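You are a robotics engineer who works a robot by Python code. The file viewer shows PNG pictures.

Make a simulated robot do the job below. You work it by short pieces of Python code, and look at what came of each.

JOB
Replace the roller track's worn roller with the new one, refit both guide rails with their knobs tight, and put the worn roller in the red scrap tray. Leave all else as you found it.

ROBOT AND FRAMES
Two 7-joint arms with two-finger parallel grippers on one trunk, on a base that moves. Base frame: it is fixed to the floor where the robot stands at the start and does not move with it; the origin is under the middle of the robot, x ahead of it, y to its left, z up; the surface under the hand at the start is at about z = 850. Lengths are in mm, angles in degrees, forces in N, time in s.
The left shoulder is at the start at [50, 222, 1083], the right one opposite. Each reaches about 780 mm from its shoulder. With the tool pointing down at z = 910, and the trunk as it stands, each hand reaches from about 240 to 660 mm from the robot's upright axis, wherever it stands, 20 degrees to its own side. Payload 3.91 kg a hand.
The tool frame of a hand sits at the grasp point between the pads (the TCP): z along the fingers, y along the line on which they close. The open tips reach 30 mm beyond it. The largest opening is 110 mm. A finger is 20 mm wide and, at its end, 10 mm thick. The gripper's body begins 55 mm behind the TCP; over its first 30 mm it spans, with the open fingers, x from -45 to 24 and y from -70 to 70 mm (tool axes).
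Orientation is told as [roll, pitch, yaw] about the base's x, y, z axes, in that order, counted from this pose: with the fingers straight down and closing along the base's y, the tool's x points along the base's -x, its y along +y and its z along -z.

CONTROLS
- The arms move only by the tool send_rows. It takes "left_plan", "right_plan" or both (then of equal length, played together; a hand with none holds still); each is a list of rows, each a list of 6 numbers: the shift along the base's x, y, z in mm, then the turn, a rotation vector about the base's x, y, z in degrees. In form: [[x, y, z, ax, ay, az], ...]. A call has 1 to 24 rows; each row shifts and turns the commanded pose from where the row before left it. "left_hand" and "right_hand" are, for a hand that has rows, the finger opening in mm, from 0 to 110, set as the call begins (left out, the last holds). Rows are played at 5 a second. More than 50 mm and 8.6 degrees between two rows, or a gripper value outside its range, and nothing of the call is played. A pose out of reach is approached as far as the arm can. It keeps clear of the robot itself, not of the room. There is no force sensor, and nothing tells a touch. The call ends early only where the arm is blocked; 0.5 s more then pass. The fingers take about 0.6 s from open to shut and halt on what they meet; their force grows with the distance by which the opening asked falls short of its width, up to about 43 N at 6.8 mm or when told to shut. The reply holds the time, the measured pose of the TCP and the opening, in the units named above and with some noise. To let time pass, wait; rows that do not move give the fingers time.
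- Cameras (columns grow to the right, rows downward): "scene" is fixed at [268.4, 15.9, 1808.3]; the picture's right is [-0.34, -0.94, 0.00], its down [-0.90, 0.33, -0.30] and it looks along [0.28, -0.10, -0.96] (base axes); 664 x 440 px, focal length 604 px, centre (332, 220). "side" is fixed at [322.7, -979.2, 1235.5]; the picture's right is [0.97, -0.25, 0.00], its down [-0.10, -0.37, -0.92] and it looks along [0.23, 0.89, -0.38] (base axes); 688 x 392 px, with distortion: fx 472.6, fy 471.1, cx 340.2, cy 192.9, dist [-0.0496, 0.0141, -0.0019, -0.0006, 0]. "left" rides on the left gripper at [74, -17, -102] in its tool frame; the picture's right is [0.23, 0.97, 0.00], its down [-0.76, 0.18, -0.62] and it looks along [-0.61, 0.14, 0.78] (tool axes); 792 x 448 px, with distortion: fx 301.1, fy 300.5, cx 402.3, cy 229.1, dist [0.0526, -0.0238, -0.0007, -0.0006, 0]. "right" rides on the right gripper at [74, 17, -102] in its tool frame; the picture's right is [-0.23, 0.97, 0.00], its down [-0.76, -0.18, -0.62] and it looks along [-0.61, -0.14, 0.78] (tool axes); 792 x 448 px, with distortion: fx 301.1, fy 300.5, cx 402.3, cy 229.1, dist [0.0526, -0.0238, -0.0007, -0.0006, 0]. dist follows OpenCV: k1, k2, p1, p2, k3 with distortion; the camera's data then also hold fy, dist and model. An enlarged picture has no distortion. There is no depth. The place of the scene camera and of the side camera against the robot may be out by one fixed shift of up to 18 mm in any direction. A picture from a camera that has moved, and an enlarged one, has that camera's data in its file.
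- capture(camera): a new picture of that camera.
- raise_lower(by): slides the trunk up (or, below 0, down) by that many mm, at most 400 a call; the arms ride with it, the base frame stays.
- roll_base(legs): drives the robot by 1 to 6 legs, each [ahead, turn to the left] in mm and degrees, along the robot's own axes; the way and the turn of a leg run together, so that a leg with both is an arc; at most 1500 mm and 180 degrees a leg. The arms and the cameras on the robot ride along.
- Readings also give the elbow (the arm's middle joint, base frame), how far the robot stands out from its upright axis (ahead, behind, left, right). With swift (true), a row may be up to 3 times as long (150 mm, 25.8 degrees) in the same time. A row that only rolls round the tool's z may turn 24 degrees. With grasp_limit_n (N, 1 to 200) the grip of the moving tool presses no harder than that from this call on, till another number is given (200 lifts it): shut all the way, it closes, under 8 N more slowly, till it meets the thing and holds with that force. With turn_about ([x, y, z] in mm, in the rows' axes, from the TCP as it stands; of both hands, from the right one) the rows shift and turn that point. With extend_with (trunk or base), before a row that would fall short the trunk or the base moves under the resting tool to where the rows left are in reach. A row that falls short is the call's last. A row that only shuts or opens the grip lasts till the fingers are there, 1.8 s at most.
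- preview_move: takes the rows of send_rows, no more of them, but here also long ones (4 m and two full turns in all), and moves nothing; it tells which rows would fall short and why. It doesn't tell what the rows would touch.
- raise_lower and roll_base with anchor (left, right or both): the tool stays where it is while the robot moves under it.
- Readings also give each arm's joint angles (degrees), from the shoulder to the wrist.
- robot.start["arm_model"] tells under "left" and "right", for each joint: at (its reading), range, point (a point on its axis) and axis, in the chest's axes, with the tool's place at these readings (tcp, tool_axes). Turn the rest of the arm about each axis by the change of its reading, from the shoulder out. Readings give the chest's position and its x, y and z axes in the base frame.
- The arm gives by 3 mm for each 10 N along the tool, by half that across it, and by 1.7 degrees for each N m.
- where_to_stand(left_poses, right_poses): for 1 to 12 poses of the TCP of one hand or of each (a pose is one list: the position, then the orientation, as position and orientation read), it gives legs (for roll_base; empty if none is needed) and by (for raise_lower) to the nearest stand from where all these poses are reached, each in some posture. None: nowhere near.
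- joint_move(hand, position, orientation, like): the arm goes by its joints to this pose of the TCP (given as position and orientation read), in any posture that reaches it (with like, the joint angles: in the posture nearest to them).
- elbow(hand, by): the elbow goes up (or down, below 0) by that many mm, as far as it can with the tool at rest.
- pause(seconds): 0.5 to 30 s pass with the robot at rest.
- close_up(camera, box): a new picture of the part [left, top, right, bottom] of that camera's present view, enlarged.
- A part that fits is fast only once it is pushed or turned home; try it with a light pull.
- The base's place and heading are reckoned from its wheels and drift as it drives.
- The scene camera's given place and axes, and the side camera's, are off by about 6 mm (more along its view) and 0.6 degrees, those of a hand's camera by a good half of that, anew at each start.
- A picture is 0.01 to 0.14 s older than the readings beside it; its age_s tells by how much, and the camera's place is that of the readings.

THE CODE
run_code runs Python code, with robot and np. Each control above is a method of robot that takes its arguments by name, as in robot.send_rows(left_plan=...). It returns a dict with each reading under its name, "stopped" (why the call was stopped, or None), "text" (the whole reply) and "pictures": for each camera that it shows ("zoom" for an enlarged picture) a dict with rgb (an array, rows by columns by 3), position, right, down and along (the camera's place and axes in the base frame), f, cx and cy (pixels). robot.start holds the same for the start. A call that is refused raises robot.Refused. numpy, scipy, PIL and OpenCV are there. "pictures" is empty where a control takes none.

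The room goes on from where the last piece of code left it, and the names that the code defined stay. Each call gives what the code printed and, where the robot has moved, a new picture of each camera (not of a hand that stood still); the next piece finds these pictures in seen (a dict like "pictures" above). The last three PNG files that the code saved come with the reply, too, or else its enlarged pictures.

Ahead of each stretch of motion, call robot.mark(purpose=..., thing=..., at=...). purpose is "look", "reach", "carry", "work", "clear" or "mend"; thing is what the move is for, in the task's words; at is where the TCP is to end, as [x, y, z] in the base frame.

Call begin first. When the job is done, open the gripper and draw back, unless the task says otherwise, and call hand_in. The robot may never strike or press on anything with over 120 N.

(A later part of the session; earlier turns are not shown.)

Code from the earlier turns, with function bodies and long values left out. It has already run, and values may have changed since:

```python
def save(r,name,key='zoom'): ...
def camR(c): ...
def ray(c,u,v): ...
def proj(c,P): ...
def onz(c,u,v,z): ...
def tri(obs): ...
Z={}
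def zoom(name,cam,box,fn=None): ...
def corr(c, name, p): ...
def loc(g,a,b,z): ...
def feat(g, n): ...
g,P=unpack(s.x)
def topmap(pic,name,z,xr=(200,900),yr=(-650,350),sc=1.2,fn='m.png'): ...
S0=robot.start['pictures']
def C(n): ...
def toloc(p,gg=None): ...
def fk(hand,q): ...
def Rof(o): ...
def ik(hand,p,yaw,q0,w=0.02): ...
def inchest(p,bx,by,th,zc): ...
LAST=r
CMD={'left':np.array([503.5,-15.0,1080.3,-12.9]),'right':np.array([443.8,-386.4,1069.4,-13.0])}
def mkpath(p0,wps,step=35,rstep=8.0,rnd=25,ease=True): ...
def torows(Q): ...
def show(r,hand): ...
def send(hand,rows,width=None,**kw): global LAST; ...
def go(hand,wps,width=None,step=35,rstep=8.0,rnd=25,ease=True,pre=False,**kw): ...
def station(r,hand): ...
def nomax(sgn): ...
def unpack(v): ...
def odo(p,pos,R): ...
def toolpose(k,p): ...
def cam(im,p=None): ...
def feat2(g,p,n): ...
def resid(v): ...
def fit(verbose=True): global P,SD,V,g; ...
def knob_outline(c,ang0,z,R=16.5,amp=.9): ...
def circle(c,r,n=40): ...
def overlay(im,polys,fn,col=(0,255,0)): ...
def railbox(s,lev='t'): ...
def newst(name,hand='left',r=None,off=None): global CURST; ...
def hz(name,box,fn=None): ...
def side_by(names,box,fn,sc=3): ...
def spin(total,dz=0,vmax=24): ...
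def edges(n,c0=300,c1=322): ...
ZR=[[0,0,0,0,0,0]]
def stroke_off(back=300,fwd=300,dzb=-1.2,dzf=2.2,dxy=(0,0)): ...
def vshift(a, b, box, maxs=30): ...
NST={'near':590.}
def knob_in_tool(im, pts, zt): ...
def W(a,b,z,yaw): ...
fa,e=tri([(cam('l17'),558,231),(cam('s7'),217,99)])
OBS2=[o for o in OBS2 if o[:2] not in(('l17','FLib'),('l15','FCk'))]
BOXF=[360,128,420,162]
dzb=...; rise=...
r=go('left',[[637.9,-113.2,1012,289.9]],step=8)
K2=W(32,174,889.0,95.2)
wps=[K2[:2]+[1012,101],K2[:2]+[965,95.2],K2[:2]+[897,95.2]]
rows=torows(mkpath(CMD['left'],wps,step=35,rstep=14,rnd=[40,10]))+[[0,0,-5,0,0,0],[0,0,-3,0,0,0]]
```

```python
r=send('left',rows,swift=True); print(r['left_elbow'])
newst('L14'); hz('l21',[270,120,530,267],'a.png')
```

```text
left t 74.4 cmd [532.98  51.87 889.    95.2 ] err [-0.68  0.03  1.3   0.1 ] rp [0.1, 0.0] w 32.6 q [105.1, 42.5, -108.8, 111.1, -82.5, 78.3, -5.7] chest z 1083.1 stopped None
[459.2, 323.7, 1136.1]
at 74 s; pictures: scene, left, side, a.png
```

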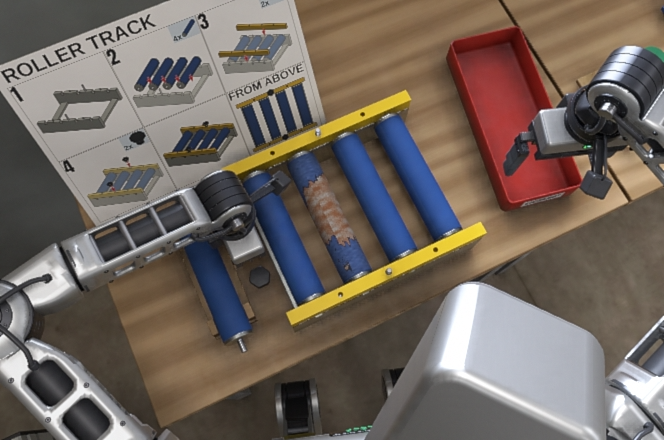

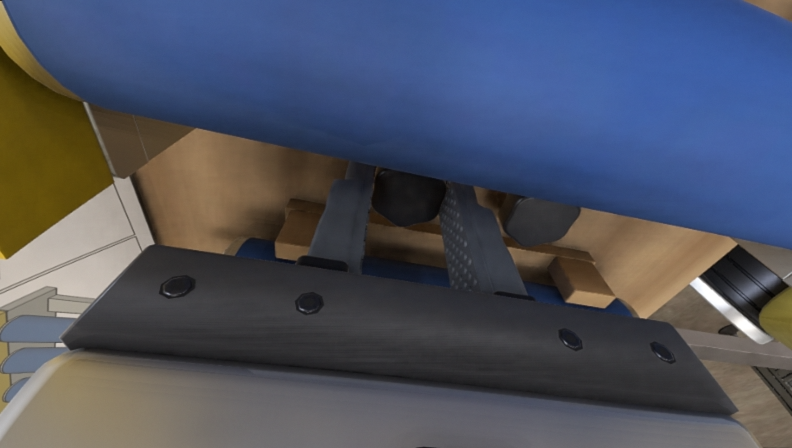

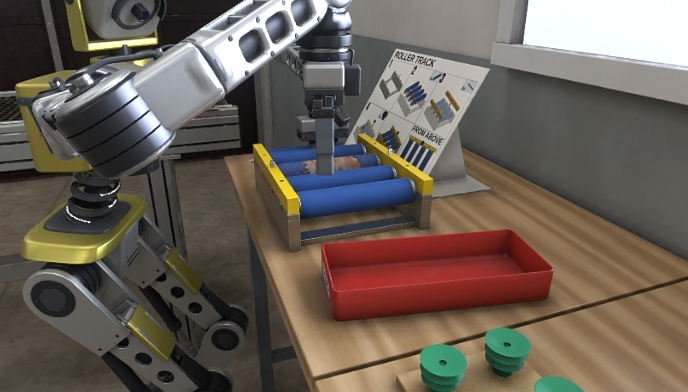

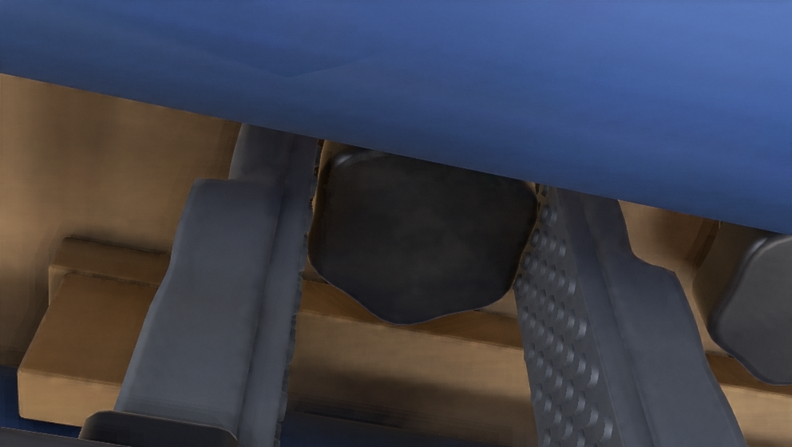

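```python
zoom('sF','scene',[215,60,425,199],'a.png'); zoom('sN','scene',[280,205,490,344],'b.png')
zoom('dRF','side',[350,125,450,235],'c.png'); zoom('dRN','side',[235,135,335,255],'x.png')
YAW=g['yaw']
FR=W(g['S']/2,0,957,90+YAW); FR[0]-=.4; FR[1]-=.2
wps=[K2[:2]+[1012,95.2],FR[:2]+[1012,FR[3]],FR[:2]+[996,FR[3]]]
rows=ZR+torows(mkpath(CMD['left'],wps,step=40,rstep=8.4,rnd=[40,16]))
robot.mark(purpose='reach',thing='far guide rail',at=FR[:3])
r=send('left',rows,width=44)
newst('L15'); hz('l22',[200,0,620,237],'c.png')
overlay('l22',[railbox('F'),circle(feat(g,'FCht'),5),circle(feat(g,'FRht'),4)],'c.png')
```

```text
left t 77.1 cmd [ 638.02 -113.3   996.     95.3 ] err [0.48 0.8  0.9  0.  ] rp [0.2, -0.1] w 43.4 q [107.1, 2.6, -101.7, 50.1, -69.9, 93.0, -25.5] chest z 1082.3 stopped None
at 77 s; pictures: scene, left, side, b.png, x.png, c.png
```

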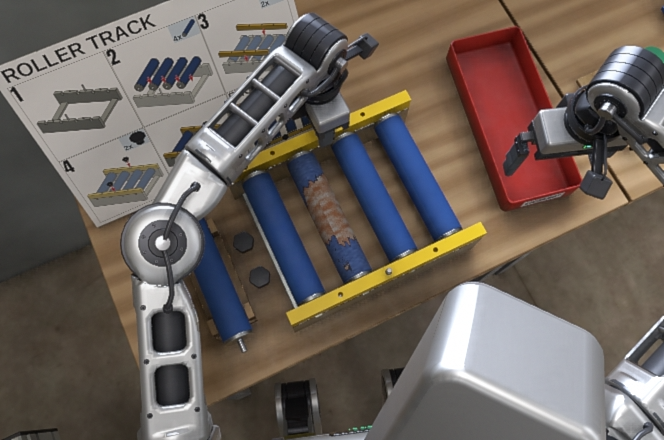

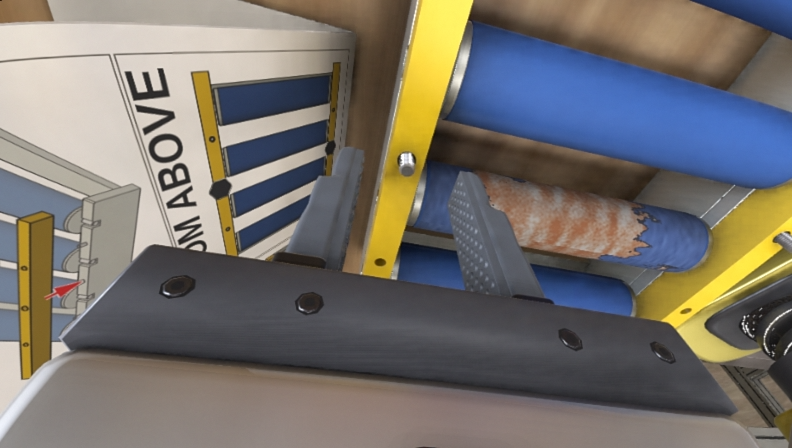

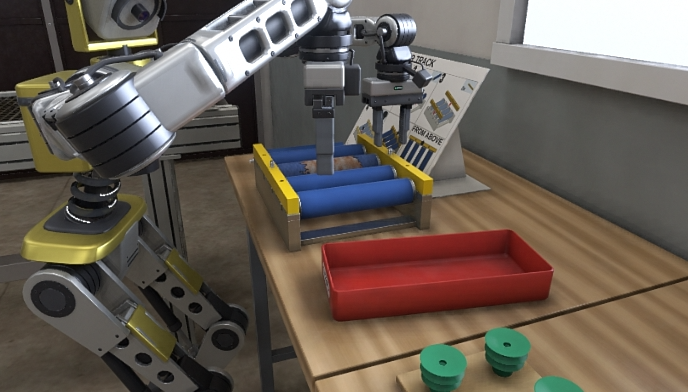

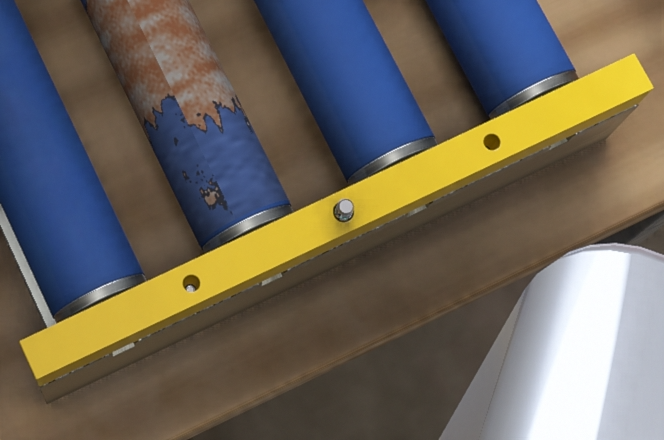

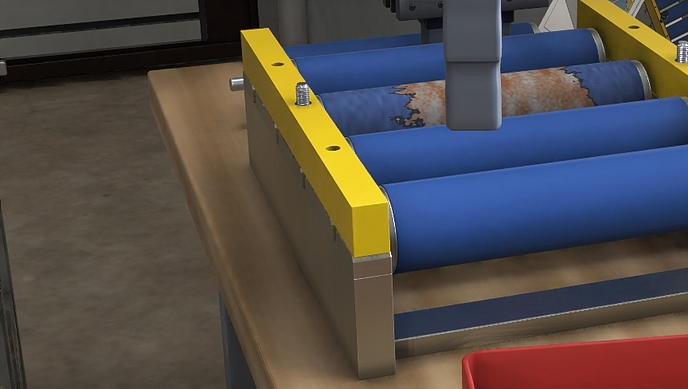

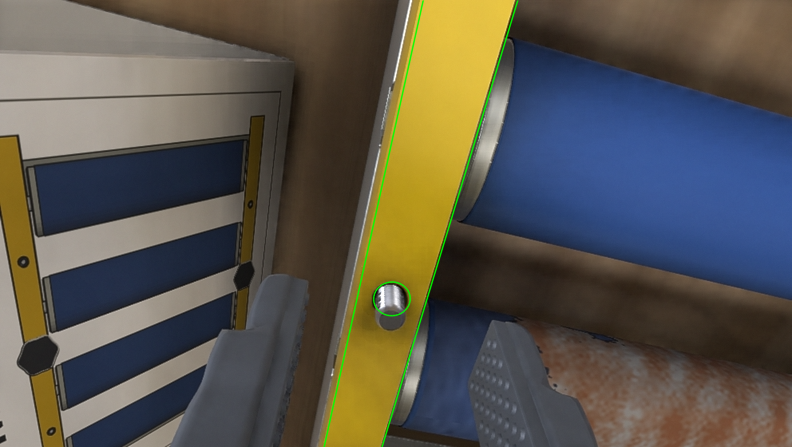

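```python
r=go('left',[FR],step=16)
r=send('left',ZR,width=0)
newst('L16'); hz('l23',[270,60,530,290],'a.png'); REF={'far_seated':robot.capture(camera='left')['pictures']['left']}
zoom('dJ','side',[350,115,450,205],'x.png'); zoom('sJ','scene',[215,60,425,199],'x.png')
robot.mark(purpose='carry',thing='far guide rail',at=[FR[0],FR[1],1015])
r=send('left',[[0,0,z,0,0,0] for z in(3,6,9,12,14,10,4)])
newst('L17'); hz('l24',[270,60,530,290],'b.png'); REF['far_lifted']=robot.capture(camera='left')['pictures']['left']
zoom('dK','side',[350,105,450,205],'c.png'); zoom('sK','scene',[215,50,425,189],'x.png')
```

```text
left t 78.3 cmd [ 638.02 -113.3   957.     95.3 ] err [-0.32  1.4   2.1   0.  ] rp [0.1, 0.0] w 43.4 q [103.8, 3.8, -103.0, 53.3, -71.8, 88.9, -24.0] chest z 1082.3 stopped None
left t 79.1 cmd [ 638.02 -113.3   957.     95.3 ] err [-0.22  1.6   1.8   0.  ] rp [0.1, 0.0] w 18.8 q [103.8, 3.8, -103.0, 53.3, -71.8, 88.8, -24.0] chest z 1082.3 stopped None
left t 80.8 cmd [ 638.02 -113.3  1015.     95.3 ] err [-0.02  1.3   1.7   0.  ] rp [0.1, 0.0] w 18.8 q [108.5, 2.0, -100.5, 48.4, -69.7, 95.2, -26.1] chest z 1082.3 stopped None
at 81 s; pictures: scene, left, side, b.png, c.png, x.png
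```

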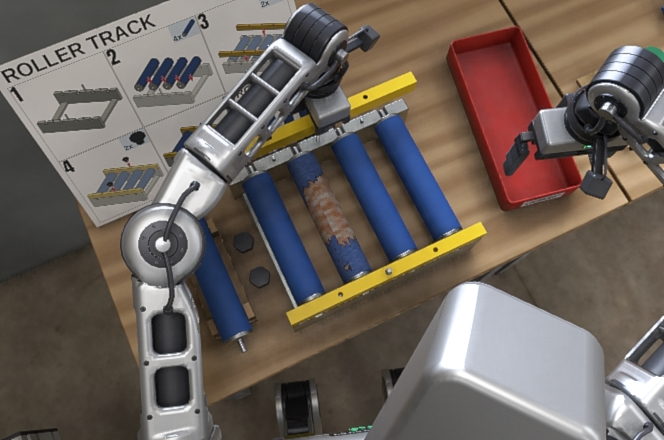

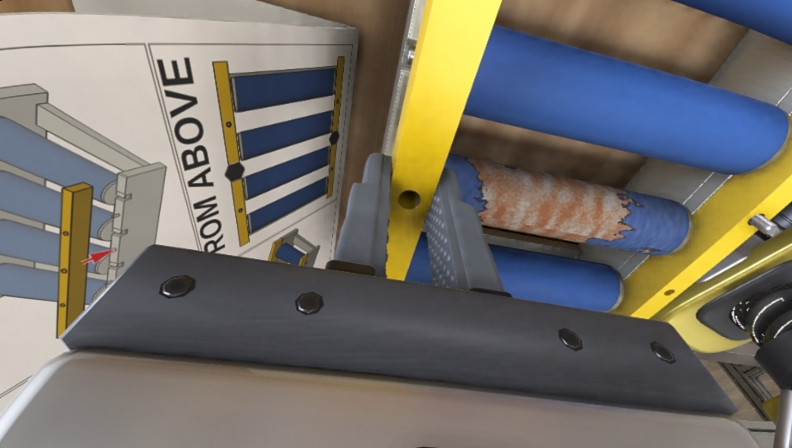

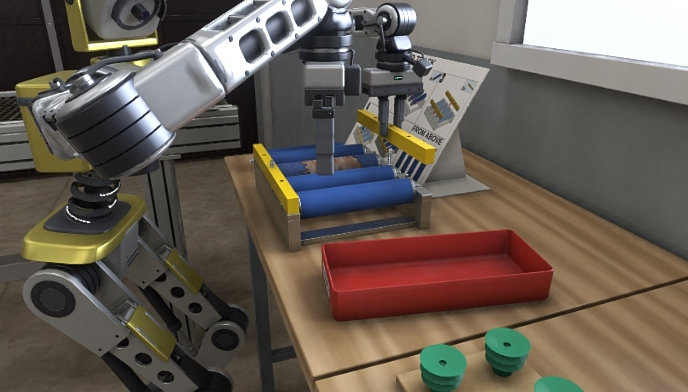

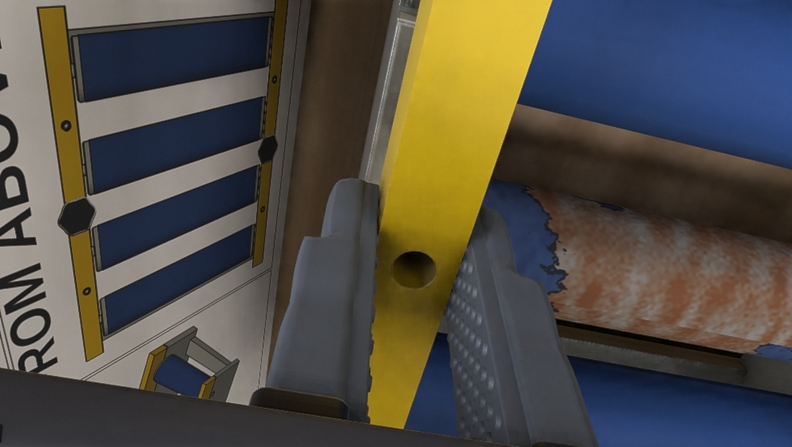

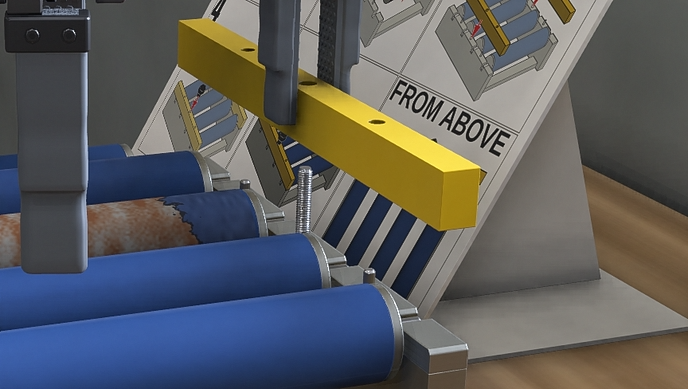

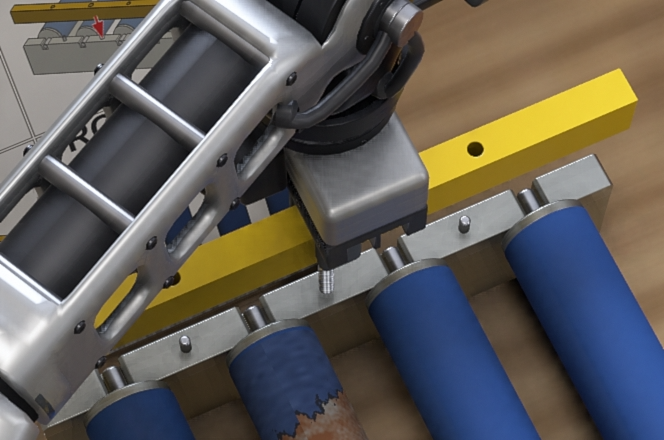

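```python
for u,v in((458,288),(788,362)): print('card',toloc(onz(cam('l17'),u,v,g['z0']+1)))
for u,v in((705,2),(586,257),(492,446)): print('table left',toloc(onz(cam('l3'),u,v,g['z0'])))
Z['sS']=S0['scene']
for u,v in((160,427),(98,225),(300,358)): print('table corner/card corner',toloc(onz(cam('sS'),u,v,g['z0'])))
hgt=FR[2]-(g['zt']-g['h']); print('TCP above rail bottom',hgt,'table z',g['z0']+hgt)
R1=W(-12,364,g['z0']+hgt-.6,YAW); print(R1)
wps=[R1[:2]+[1015,YAW],R1[:2]+[R1[2]+9,YAW]]
Q=mkpath(CMD['left'],wps,step=36,rstep=7,rnd=35)
rows=torows(Q)+[[0,0,-6,0,0,0],[0,0,-3,0,0,0]]
for q in Q:
    c=toloc(q[:3]); t=np.radians(q[3]-YAW); e=159*np.array([np.cos(t),np.sin(t)]); print(c,q[3].round(),c[:2]+e,c[:2]-e)
print(len(rows),robot.preview_move(left_plan=rows)['text'])
```

```text
card [164.25 259.62 851.43]
card [164.17 389.06 851.43]
table left [-157.48  398.92  850.43]
table left [ -5.49 399.68 850.43]
table left [195.26 395.41 850.43]
table corner/card corner [-172.3   400.38  850.43]
table corner/card corner [167.92 380.63 850.43]
table corner/card corner [-170.14  168.45  850.43]
TCP above rail bottom 36.84108809502084 table z 887.2732145172973
[np.float64(471.6312859638879), np.float64(236.9973219524695), np.float64(886.6732145172973), np.float64(5.296869120475299)]
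[ 121.34   -0.16 1015.  ] 95.0 [121.34 158.84] [ 121.34 -159.16]
[ 115.74   15.13 1015.  ] 92.0 [126.22 173.79] [ 105.26 -143.52]
[ 105.56   42.94 1015.  ] 85.0 [134.95 199.2 ] [  76.17 -113.32]
[  95.38   70.74 1015.  ] 78.0 [143.25 222.36] [ 47.5  -80.88]
[  85.2    98.55 1015.  ] 71.0 [150.87 243.35] [ 19.52 -46.25]
[  75.01  126.36 1015.  ] 64.0 [157.54 262.26] [-7.51 -9.55]
[  64.83  154.16 1015.  ] 57.0 [163.03 279.22] [-33.36  29.11]
[  54.65  181.97 1015.  ] 50.0 [167.11 294.37] [-57.8   69.56]
[  44.47  209.77 1015.  ] 43.0 [169.57 307.92] [-80.63 111.63]
[  34.29  237.58 1015.  ] 37.0 [170.23 320.05] [-101.65  155.11]
[  24.11  265.39 1015.  ] 30.0 [168.94 331.  ] [-120.72  199.77]
[  13.93  293.19 1015.  ] 23.0 [165.57 341.  ] [-137.71  245.38]
[   3.75  321.   1015.  ] 16.0 [160.02 350.32] [-152.53  291.67]
[  -6.44  348.8  1011.31] 9.0 [152.22 359.22] [-165.09  338.39]
[-11.96 363.9  982.26] 5.0 [147.04 363.97] [-170.96  363.83]
[-12.   364.   946.92] 5.0 [147. 364.] [-171.  364.]
[-12.   364.   911.58] 5.0 [147. 364.] [-171.  364.]
[-12.   364.   895.67] 5.0 [147. 364.] [-171.  364.]
19 every row is in reach
at 81 s; pictures: scene, side
```

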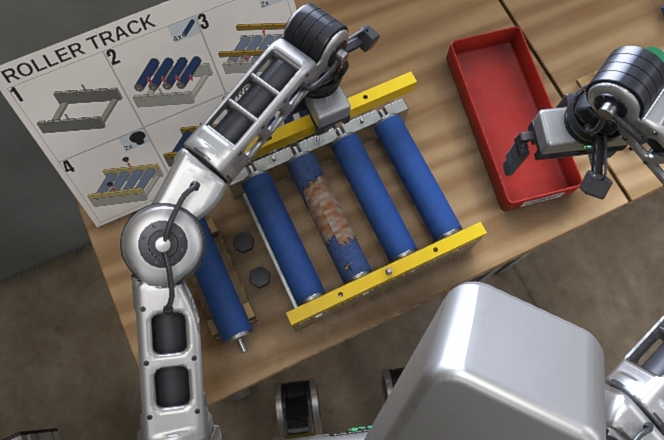

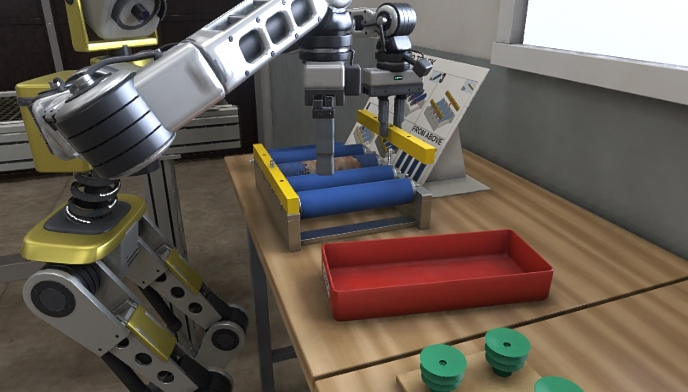

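```python
robot.mark(purpose='carry',thing='far guide rail',at=R1[:3])
r=send('left',rows); print(r['left_elbow'])
newst('L18'); hz('l25',[270,60,530,290],'a.png')
zoom('s9','scene',[80,190,330,440],'b.png')
```

```text
left t 85.1 cmd [471.63 237.   886.67   5.3 ] err [-0.03 -0.2   1.73 -0.1 ] rp [-0.1, 0.1] w 18.8 q [98.7, 85.8, -100.1, 131.6, -90.3, 88.5, -116.1] chest z 1083.7 stopped None
[304.0, 469.6, 1085.6]
at 85 s; pictures: scene, left, side, a.png, b.png
```

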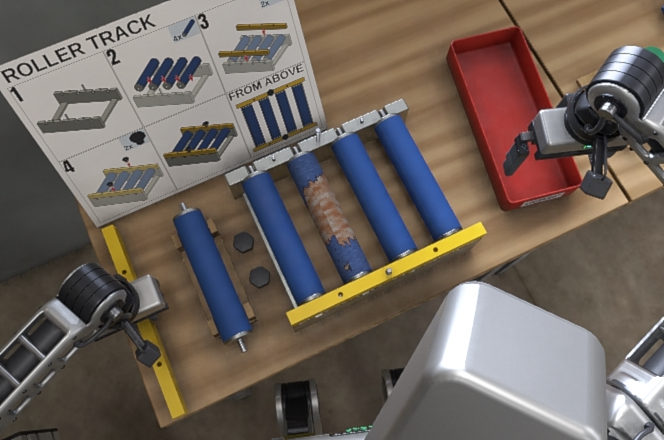

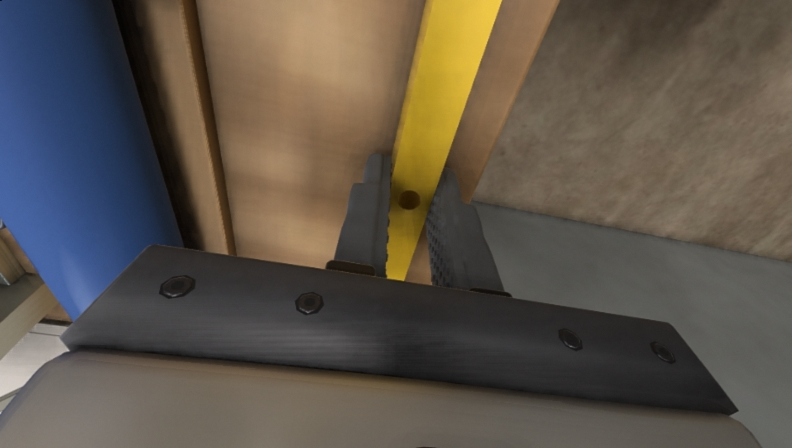

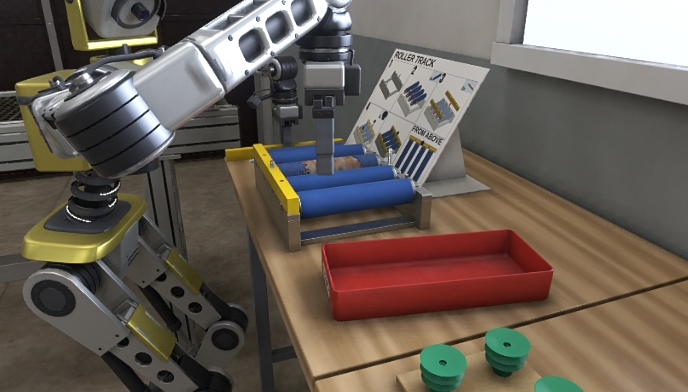

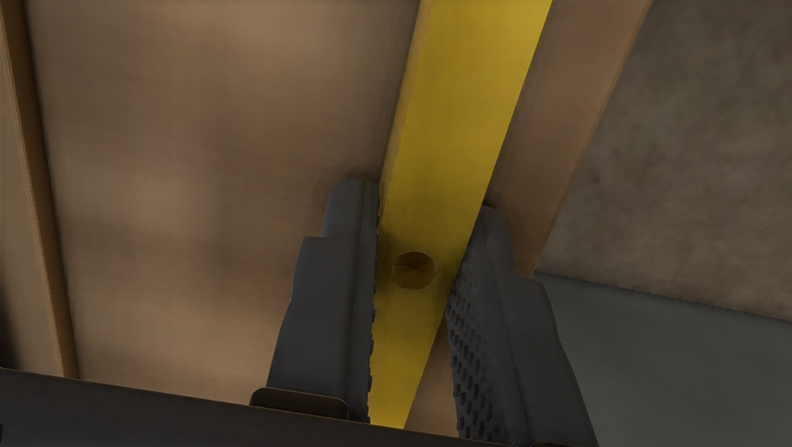

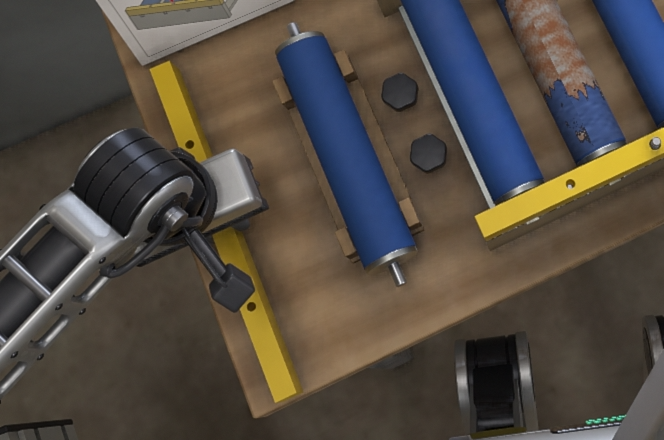

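```python
zoom('sFP','scene',[215,85,425,224],'a.png'); zoom('sNR','scene',[140,195,290,360],'b.png'); zoom('sP1','scene',[60,205,260,435],'x.png')
NR=W(-g['S']/2,0,957,90+YAW); NR[0]-=.3; NR[1]-=.5; print(NR)
wps=[R1[:2]+[1012,YAW],NR[:2]+[1012,NR[3]],NR[:2]+[996,NR[3]]]
rows=ZR+torows(mkpath(CMD['left'],wps,step=40,rstep=8.4,rnd=[55,16]))
print(len(rows),robot.preview_move(left_plan=rows)['text'])
robot.mark(purpose='reach',thing='near guide rail',at=NR[:3])
r=send('left',rows,width=36)
newst('L19'); hz('l26',[200,0,620,237],'c.png')
overlay('l26',[railbox('N'),circle(feat(g,'NCht'),5),circle(feat(g,'NRht'),4)],'c.png')
```

```text
[np.float64(395.6475399371939), np.float64(-136.080514788835), np.float64(957.0), np.float64(95.2968691204753)]
16 every row is in reach
left t 89.0 cmd [ 395.65 -136.08  996.     95.3 ] err [-0.45 -1.32  2.2   0.1 ] rp [0.2, -0.3] w 36.0 q [121.5, 4.7, -99.7, 101.7, -59.8, 78.3, 19.3] chest z 1083.8 stopped None
at 89 s; pictures: scene, left, side, b.png, x.png, c.png
```

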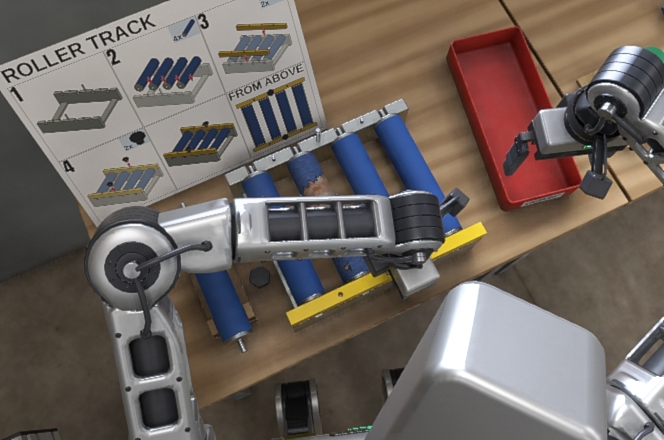

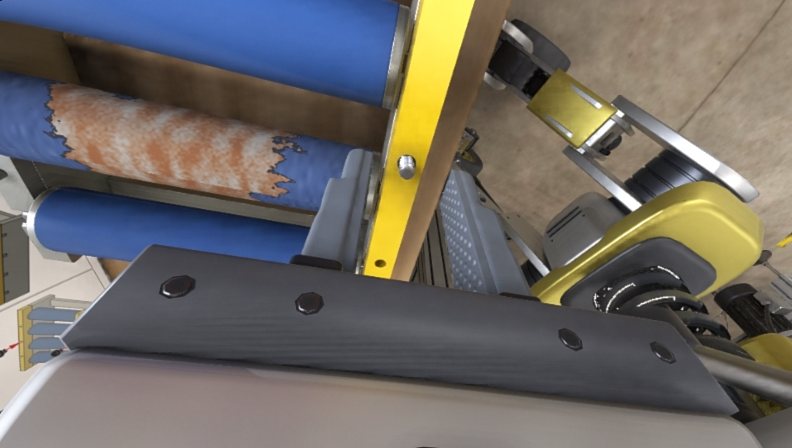

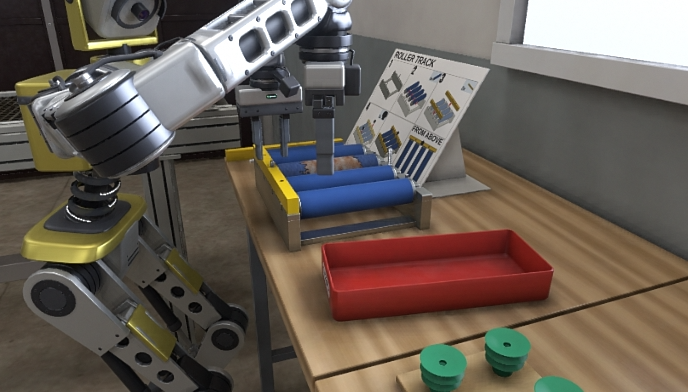

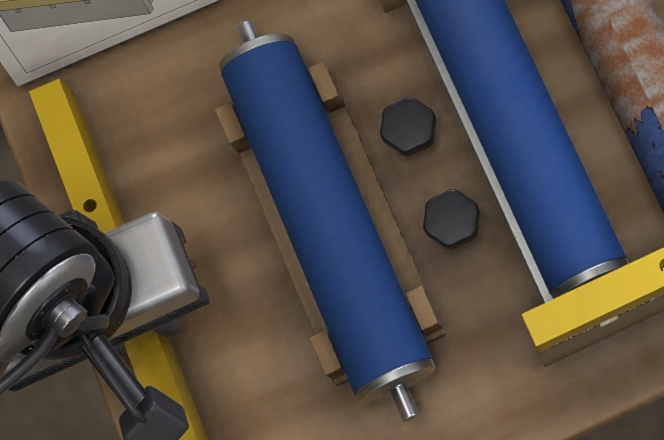

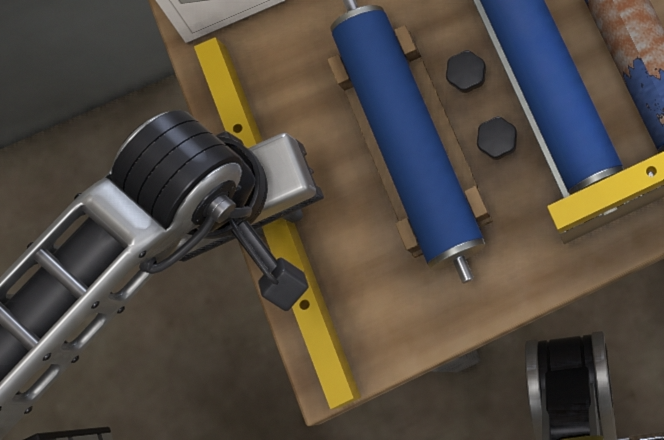

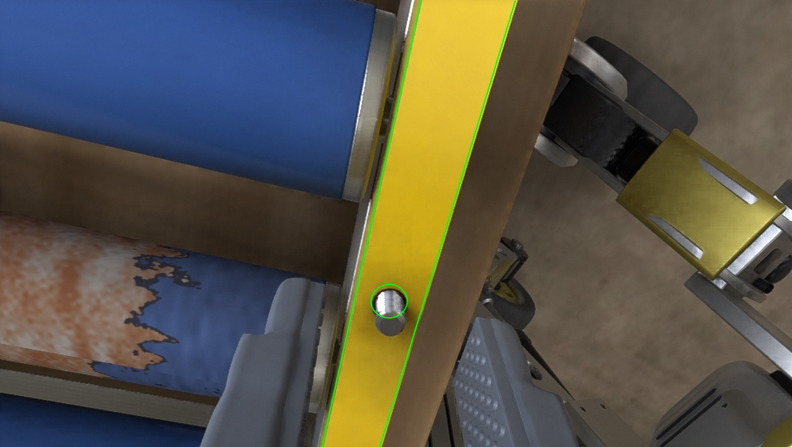

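```python
r=go('left',[NR],step=16)
r=send('left',ZR,width=0)
newst('L20'); hz('l27',[270,60,530,290],'a.png'); REF['near_seated']=robot.capture(camera='left')['pictures']['left']
zoom('dL','side',[235,125,335,235],'x.png'); zoom('sL','scene',[280,195,490,334],'x.png')
robot.mark(purpose='carry',thing='near guide rail',at=[NR[0],NR[1],1015])
r=send('left',[[0,0,z,0,0,0] for z in(3,6,9,12,14,10,4)])
newst('L21'); hz('l28',[270,60,530,290],'b.png'); REF['near_lifted']=robot.capture(camera='left')['pictures']['left']
zoom('dM','side',[235,105,335,225],'c.png'); zoom('sM','scene',[280,195,500,341],'x.png')
R2=W(-12,316,R1[2],YAW)
wps=[R2[:2]+[1015,YAW],R2[:2]+[R2[2]+9,YAW]]
rows=torows(mkpath(CMD['left'],wps,step=36,rstep=7.5,rnd=35))+[[0,0,-6,0,0,0],[0,0,-3,0,0,0]]
print(len(rows),robot.preview_move(left_plan=rows)['text'])
```

```text
left t 90.1 cmd [ 395.65 -136.08  957.     95.3 ] err [ 1.75 -1.32  2.5   0.  ] rp [0.3, -0.2] w 36.0 q [118.2, 3.9, -103.2, 104.1, -64.1, 73.9, 21.2] chest z 1083.8 stopped None
left t 90.7 cmd [ 395.65 -136.08  957.     95.3 ] err [ 1.75 -1.42  3.    0.  ] rp [0.2, -0.2] w 18.6 q [118.2, 4.0, -103.2, 104.1, -64.1, 74.0, 21.2] chest z 1083.8 stopped None
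left t 92.5 cmd [ 395.65 -136.08 1015.     95.3 ] err [0.05 0.48 2.7  0.  ] rp [0.3, -0.2] w 18.7 q [123.4, 5.5, -98.1, 100.8, -57.5, 80.5, 18.2] chest z 1083.2 stopped None
18 every row is in reach
at 93 s; pictures: scene, left, side, b.png, c.png, x.png
```

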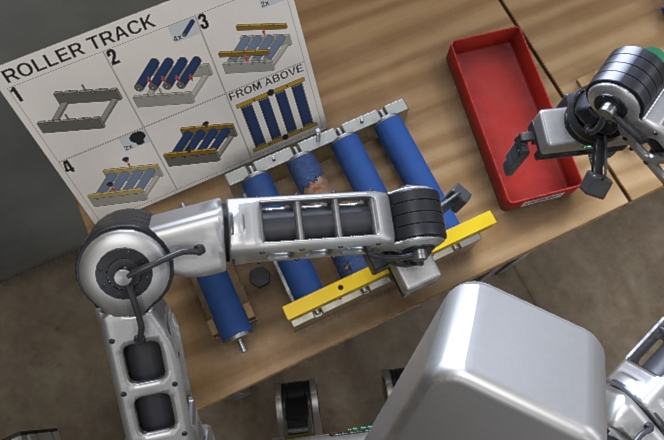

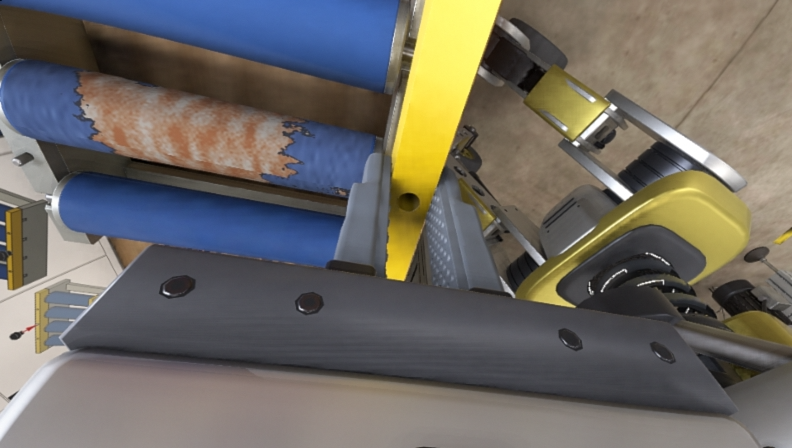

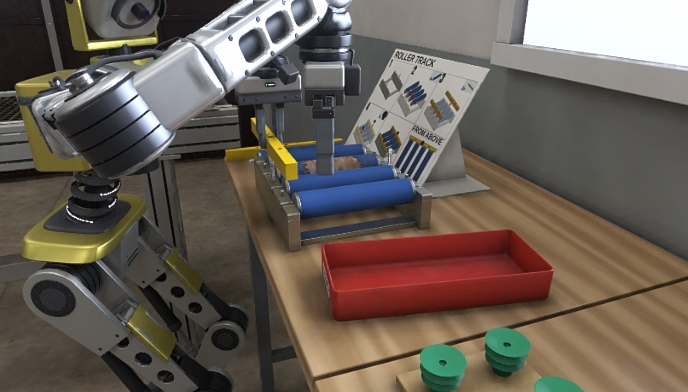

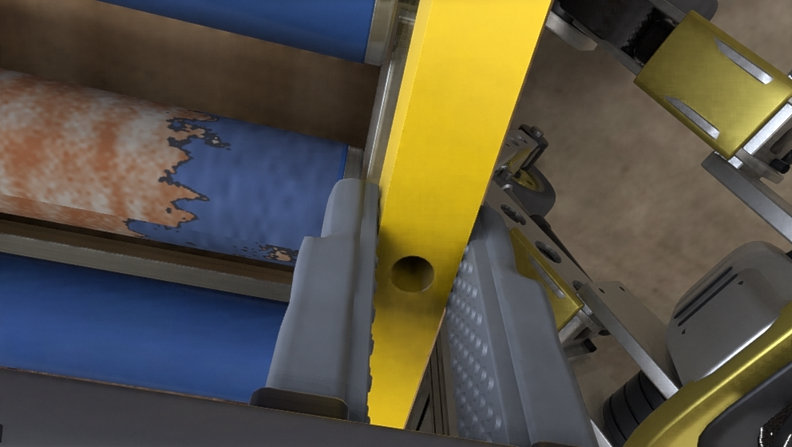

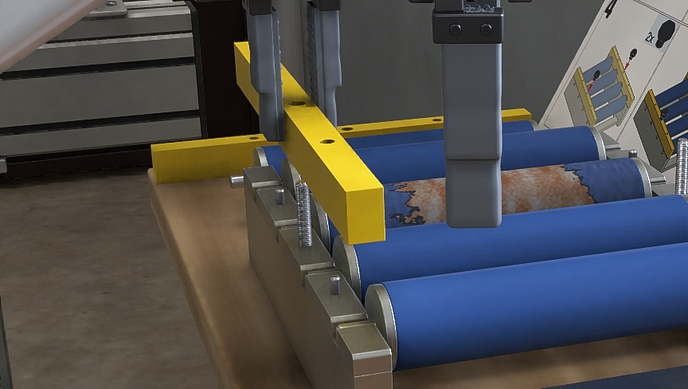

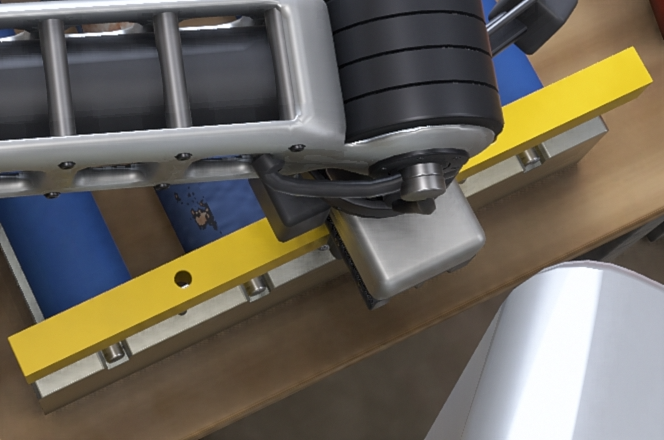

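```python
robot.mark(purpose='carry',thing='near guide rail',at=R2[:3])
r=send('left',rows); print(r['left_elbow'])
newst('L22'); hz('l29',[270,60,530,290],'x.png')
zoom('dN','side',[215,135,285,175],'a.png')
zoom('sT1','scene',[215,85,425,224],'b.png'); zoom('sT2','scene',[280,205,490,344],'c.png')
```

```text
left t 97.0 cmd [476.06 189.2  886.67   5.3 ] err [ 0.74  0.9   2.83 -0.1 ] rp [-0.1, -0.1] w 18.7 q [99.5, 75.8, -101.0, 131.5, -89.6, 87.0, -106.4] chest z 1081.8 stopped None
[351.8, 451.5, 1093.0]
at 97 s; pictures: scene, left, side, a.png, b.png, c.png
```

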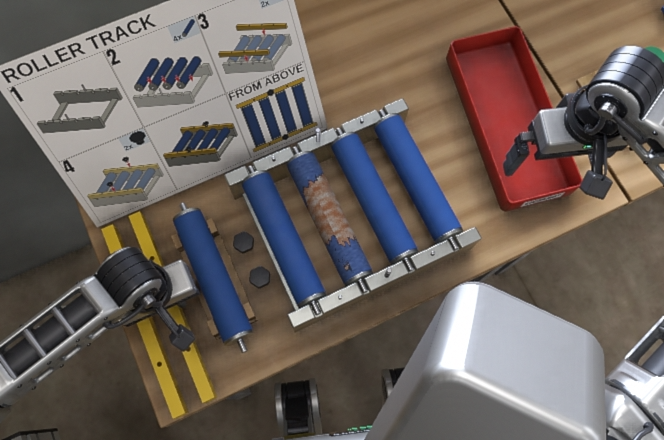

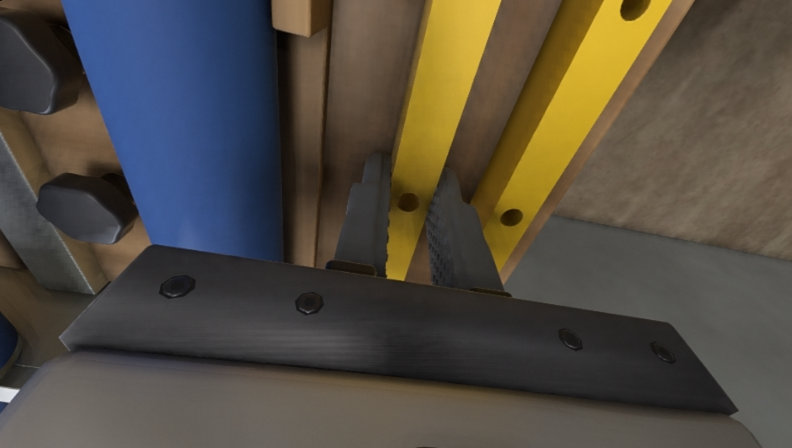

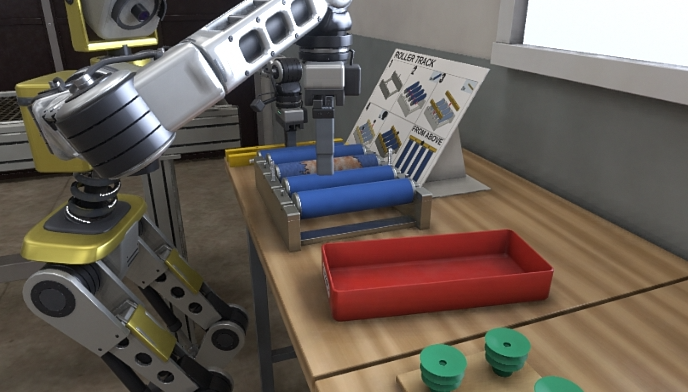

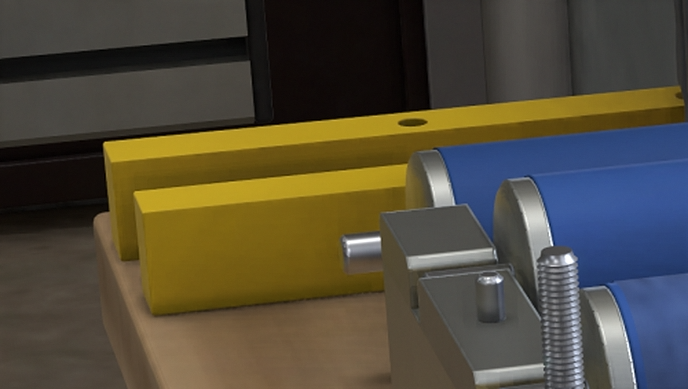

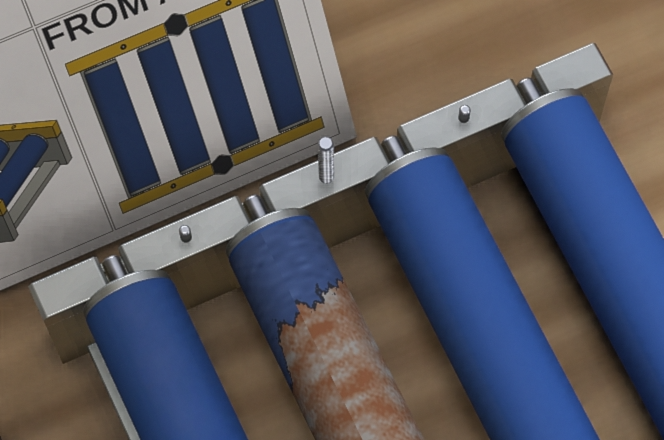

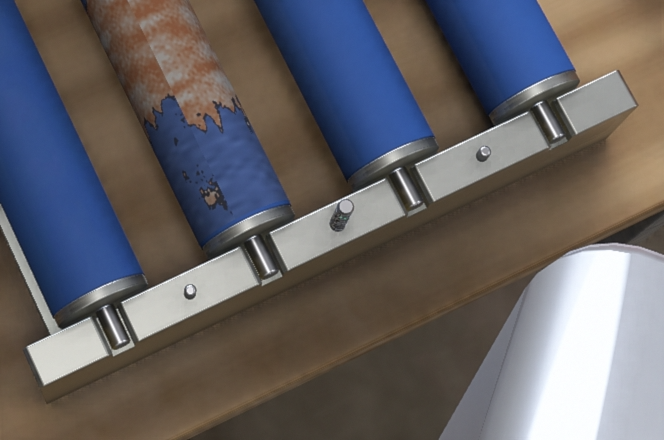

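```python
zoom('sw1','scene',[275,135,320,165],'a.png'); zoom('sw2','scene',[340,272,385,302],'b.png'); zoom('dw','side',[350,140,420,180],'c.png')
pn,e=tri([(cam('sNR'),409,414),(cam('dN'),347,253)]); print('new near end',toloc(pn),e)
print('new far end',toloc(onz(cam('sNR'),245.5,25,pn[2])),toloc(fa))
for nm,im,u,v in(('worn far','sT1',250,201),('worn near','sT2',268,273),('r1 far','sT1',110,261),('r1 near','sT2',120,343),('r3 far','sT1',389,142),('r3 near','sT2',413,203)):
    print(nm,toloc(onz(cam(im),u,v,915.5)))
for nm,im,u,v,z in(('stud far','sT1',326,145,959.5),('stud near','sT2',346,207,959.5),('dowel','sT1',185,230,929),('dowel','sT1',465,110,929),('dowel','sT2',190,290,929),('dowel','sT2',486,151,929)):
    print(nm,toloc(onz(cam(im),u,v,z)))
```

```text
new near end [-127.21  239.91  883.49] [0.94 0.94]
new far end [128.73 238.88 883.49] [129.09 238.84 884.58]
worn far [127.96  40.15 915.5 ]
worn near [-128.03   39.96  915.5 ]
r1 far [128.04 117.3  915.5 ]
r1 near [-128.05  117.29  915.5 ]
r3 far [127.58 -37.95 915.5 ]
r3 near [-127.38  -37.86  915.5 ]
stud far [120.74   0.36 959.5 ]
stud near [-121.92    0.4   959.5 ]
dowel [121.77  77.71 929.  ]
dowel [121.58 -77.64 929.  ]
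dowel [-121.48   78.14  929.  ]
dowel [-121.66  -78.    929.  ]
at 97 s; pictures: a.png, b.png, c.png
```

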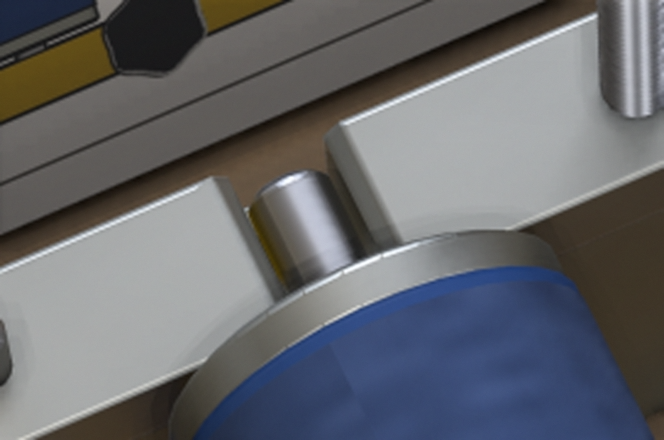

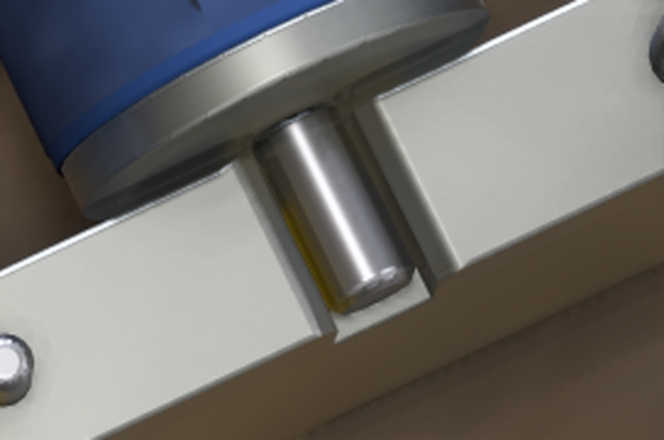

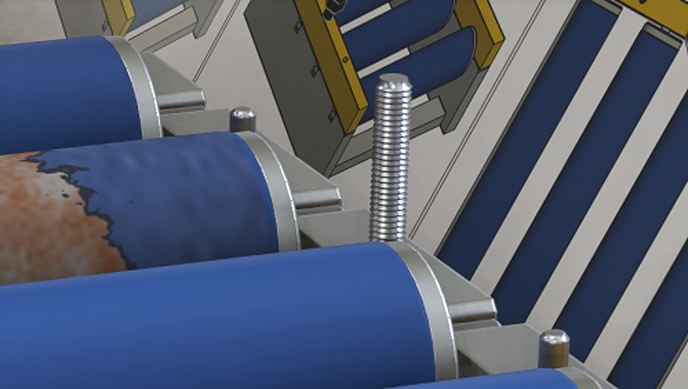

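```python
def send2(lrows,rrows,lw=None,rw=None,**kw):
    global LAST
    n=max(len(lrows),len(rrows)); lrows=lrows+ZR*(n-len(lrows)); rrows=rrows+ZR*(n-len(rrows))
    a=dict(left_plan=lrows,right_plan=rrows)
    if lw is not None: a['left_hand']=lw
    if rw is not None: a['right_hand']=rw
    r=robot.send_rows(**a,**kw); LAST=r
    for h,rw_ in(('left',lrows),('right',rrows)):
        s=np.sum(np.array(rw_),0); CMD[h]=CMD[h]+np.r_[s[:3],s[5]]; show(r,h)
    if r['stopped']: print(r['text']); raise RuntimeError('stopped')
    return r
NEW=W(0.7,239.0,900.5,YAW); WORN=W(0,39.3,932,YAW)
lrows=ZR*2+torows(mkpath(CMD['left'],[R2[:2]+[962,YAW],NEW[:2]+[962,YAW]],step=22,rnd=18))
rrows=torows(mkpath(CMD['right'],[WORN[:2]+[1025,YAW],WORN[:2]+[988,YAW]],step=38,rnd=37))
print(len(lrows),len(rrows)); n=max(len(lrows),len(rrows))
print(robot.preview_move(left_plan=lrows+ZR*(n-len(lrows)),right_plan=rrows+ZR*(n-len(rrows)))['text'])
robot.mark(purpose='reach',thing='worn roller and new roller',at=WORN[:3])
r=send2(lrows,rrows,lw=34,rw=62)
newst('L23'); hz('l30',[130,0,690,316],'a.png')
newst('R1','right'); hz('r4',[130,0,690,316],'b.png')
def rollerlines(a,b,z,R=23.4,hl=107):
    out=[np.array([loc(g,a-128,b,z),loc(g,a+128,b,z)])]
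    t=np.linspace(0,2*np.pi,40)
    for s in(-1,1): out.append(np.array([loc(g,a+s*hl,b+R*np.cos(x),z+R*np.sin(x)) for x in t]))
    for s in(-1,1): out.append(np.array([loc(g,a+x,b+s*R,z) for x in(-hl,hl)]))
    return out
overlay('l30',rollerlines(.7,239,884),'a.png'); overlay('r4',rollerlines(0,39.3,915)+rollerlines(0,-38.5,915),'b.png')
```

```text
10 10
every row is in reach
left t 99.4 cmd [495.82 113.7  962.     5.3 ] err [0.18 0.3  0.2  0.  ] rp [0.0, 0.0] w 33.9 q [106.7, 57.5, -95.0, 122.8, -77.6, 92.9, -96.6] chest z 1084.6 stopped None
right t 99.4 cmd [513.56 -85.21 988.     5.3 ] err [ 3.64  1.01 -0.2   0.1 ] rp [0.0, 0.0] w 62.1 q [104.4, 9.8, -90.4, 86.1, -75.9, 93.0, -121.7] chest z 1084.6 stopped None
at 99 s; pictures: scene, right, left, side, a.png, b.png
```

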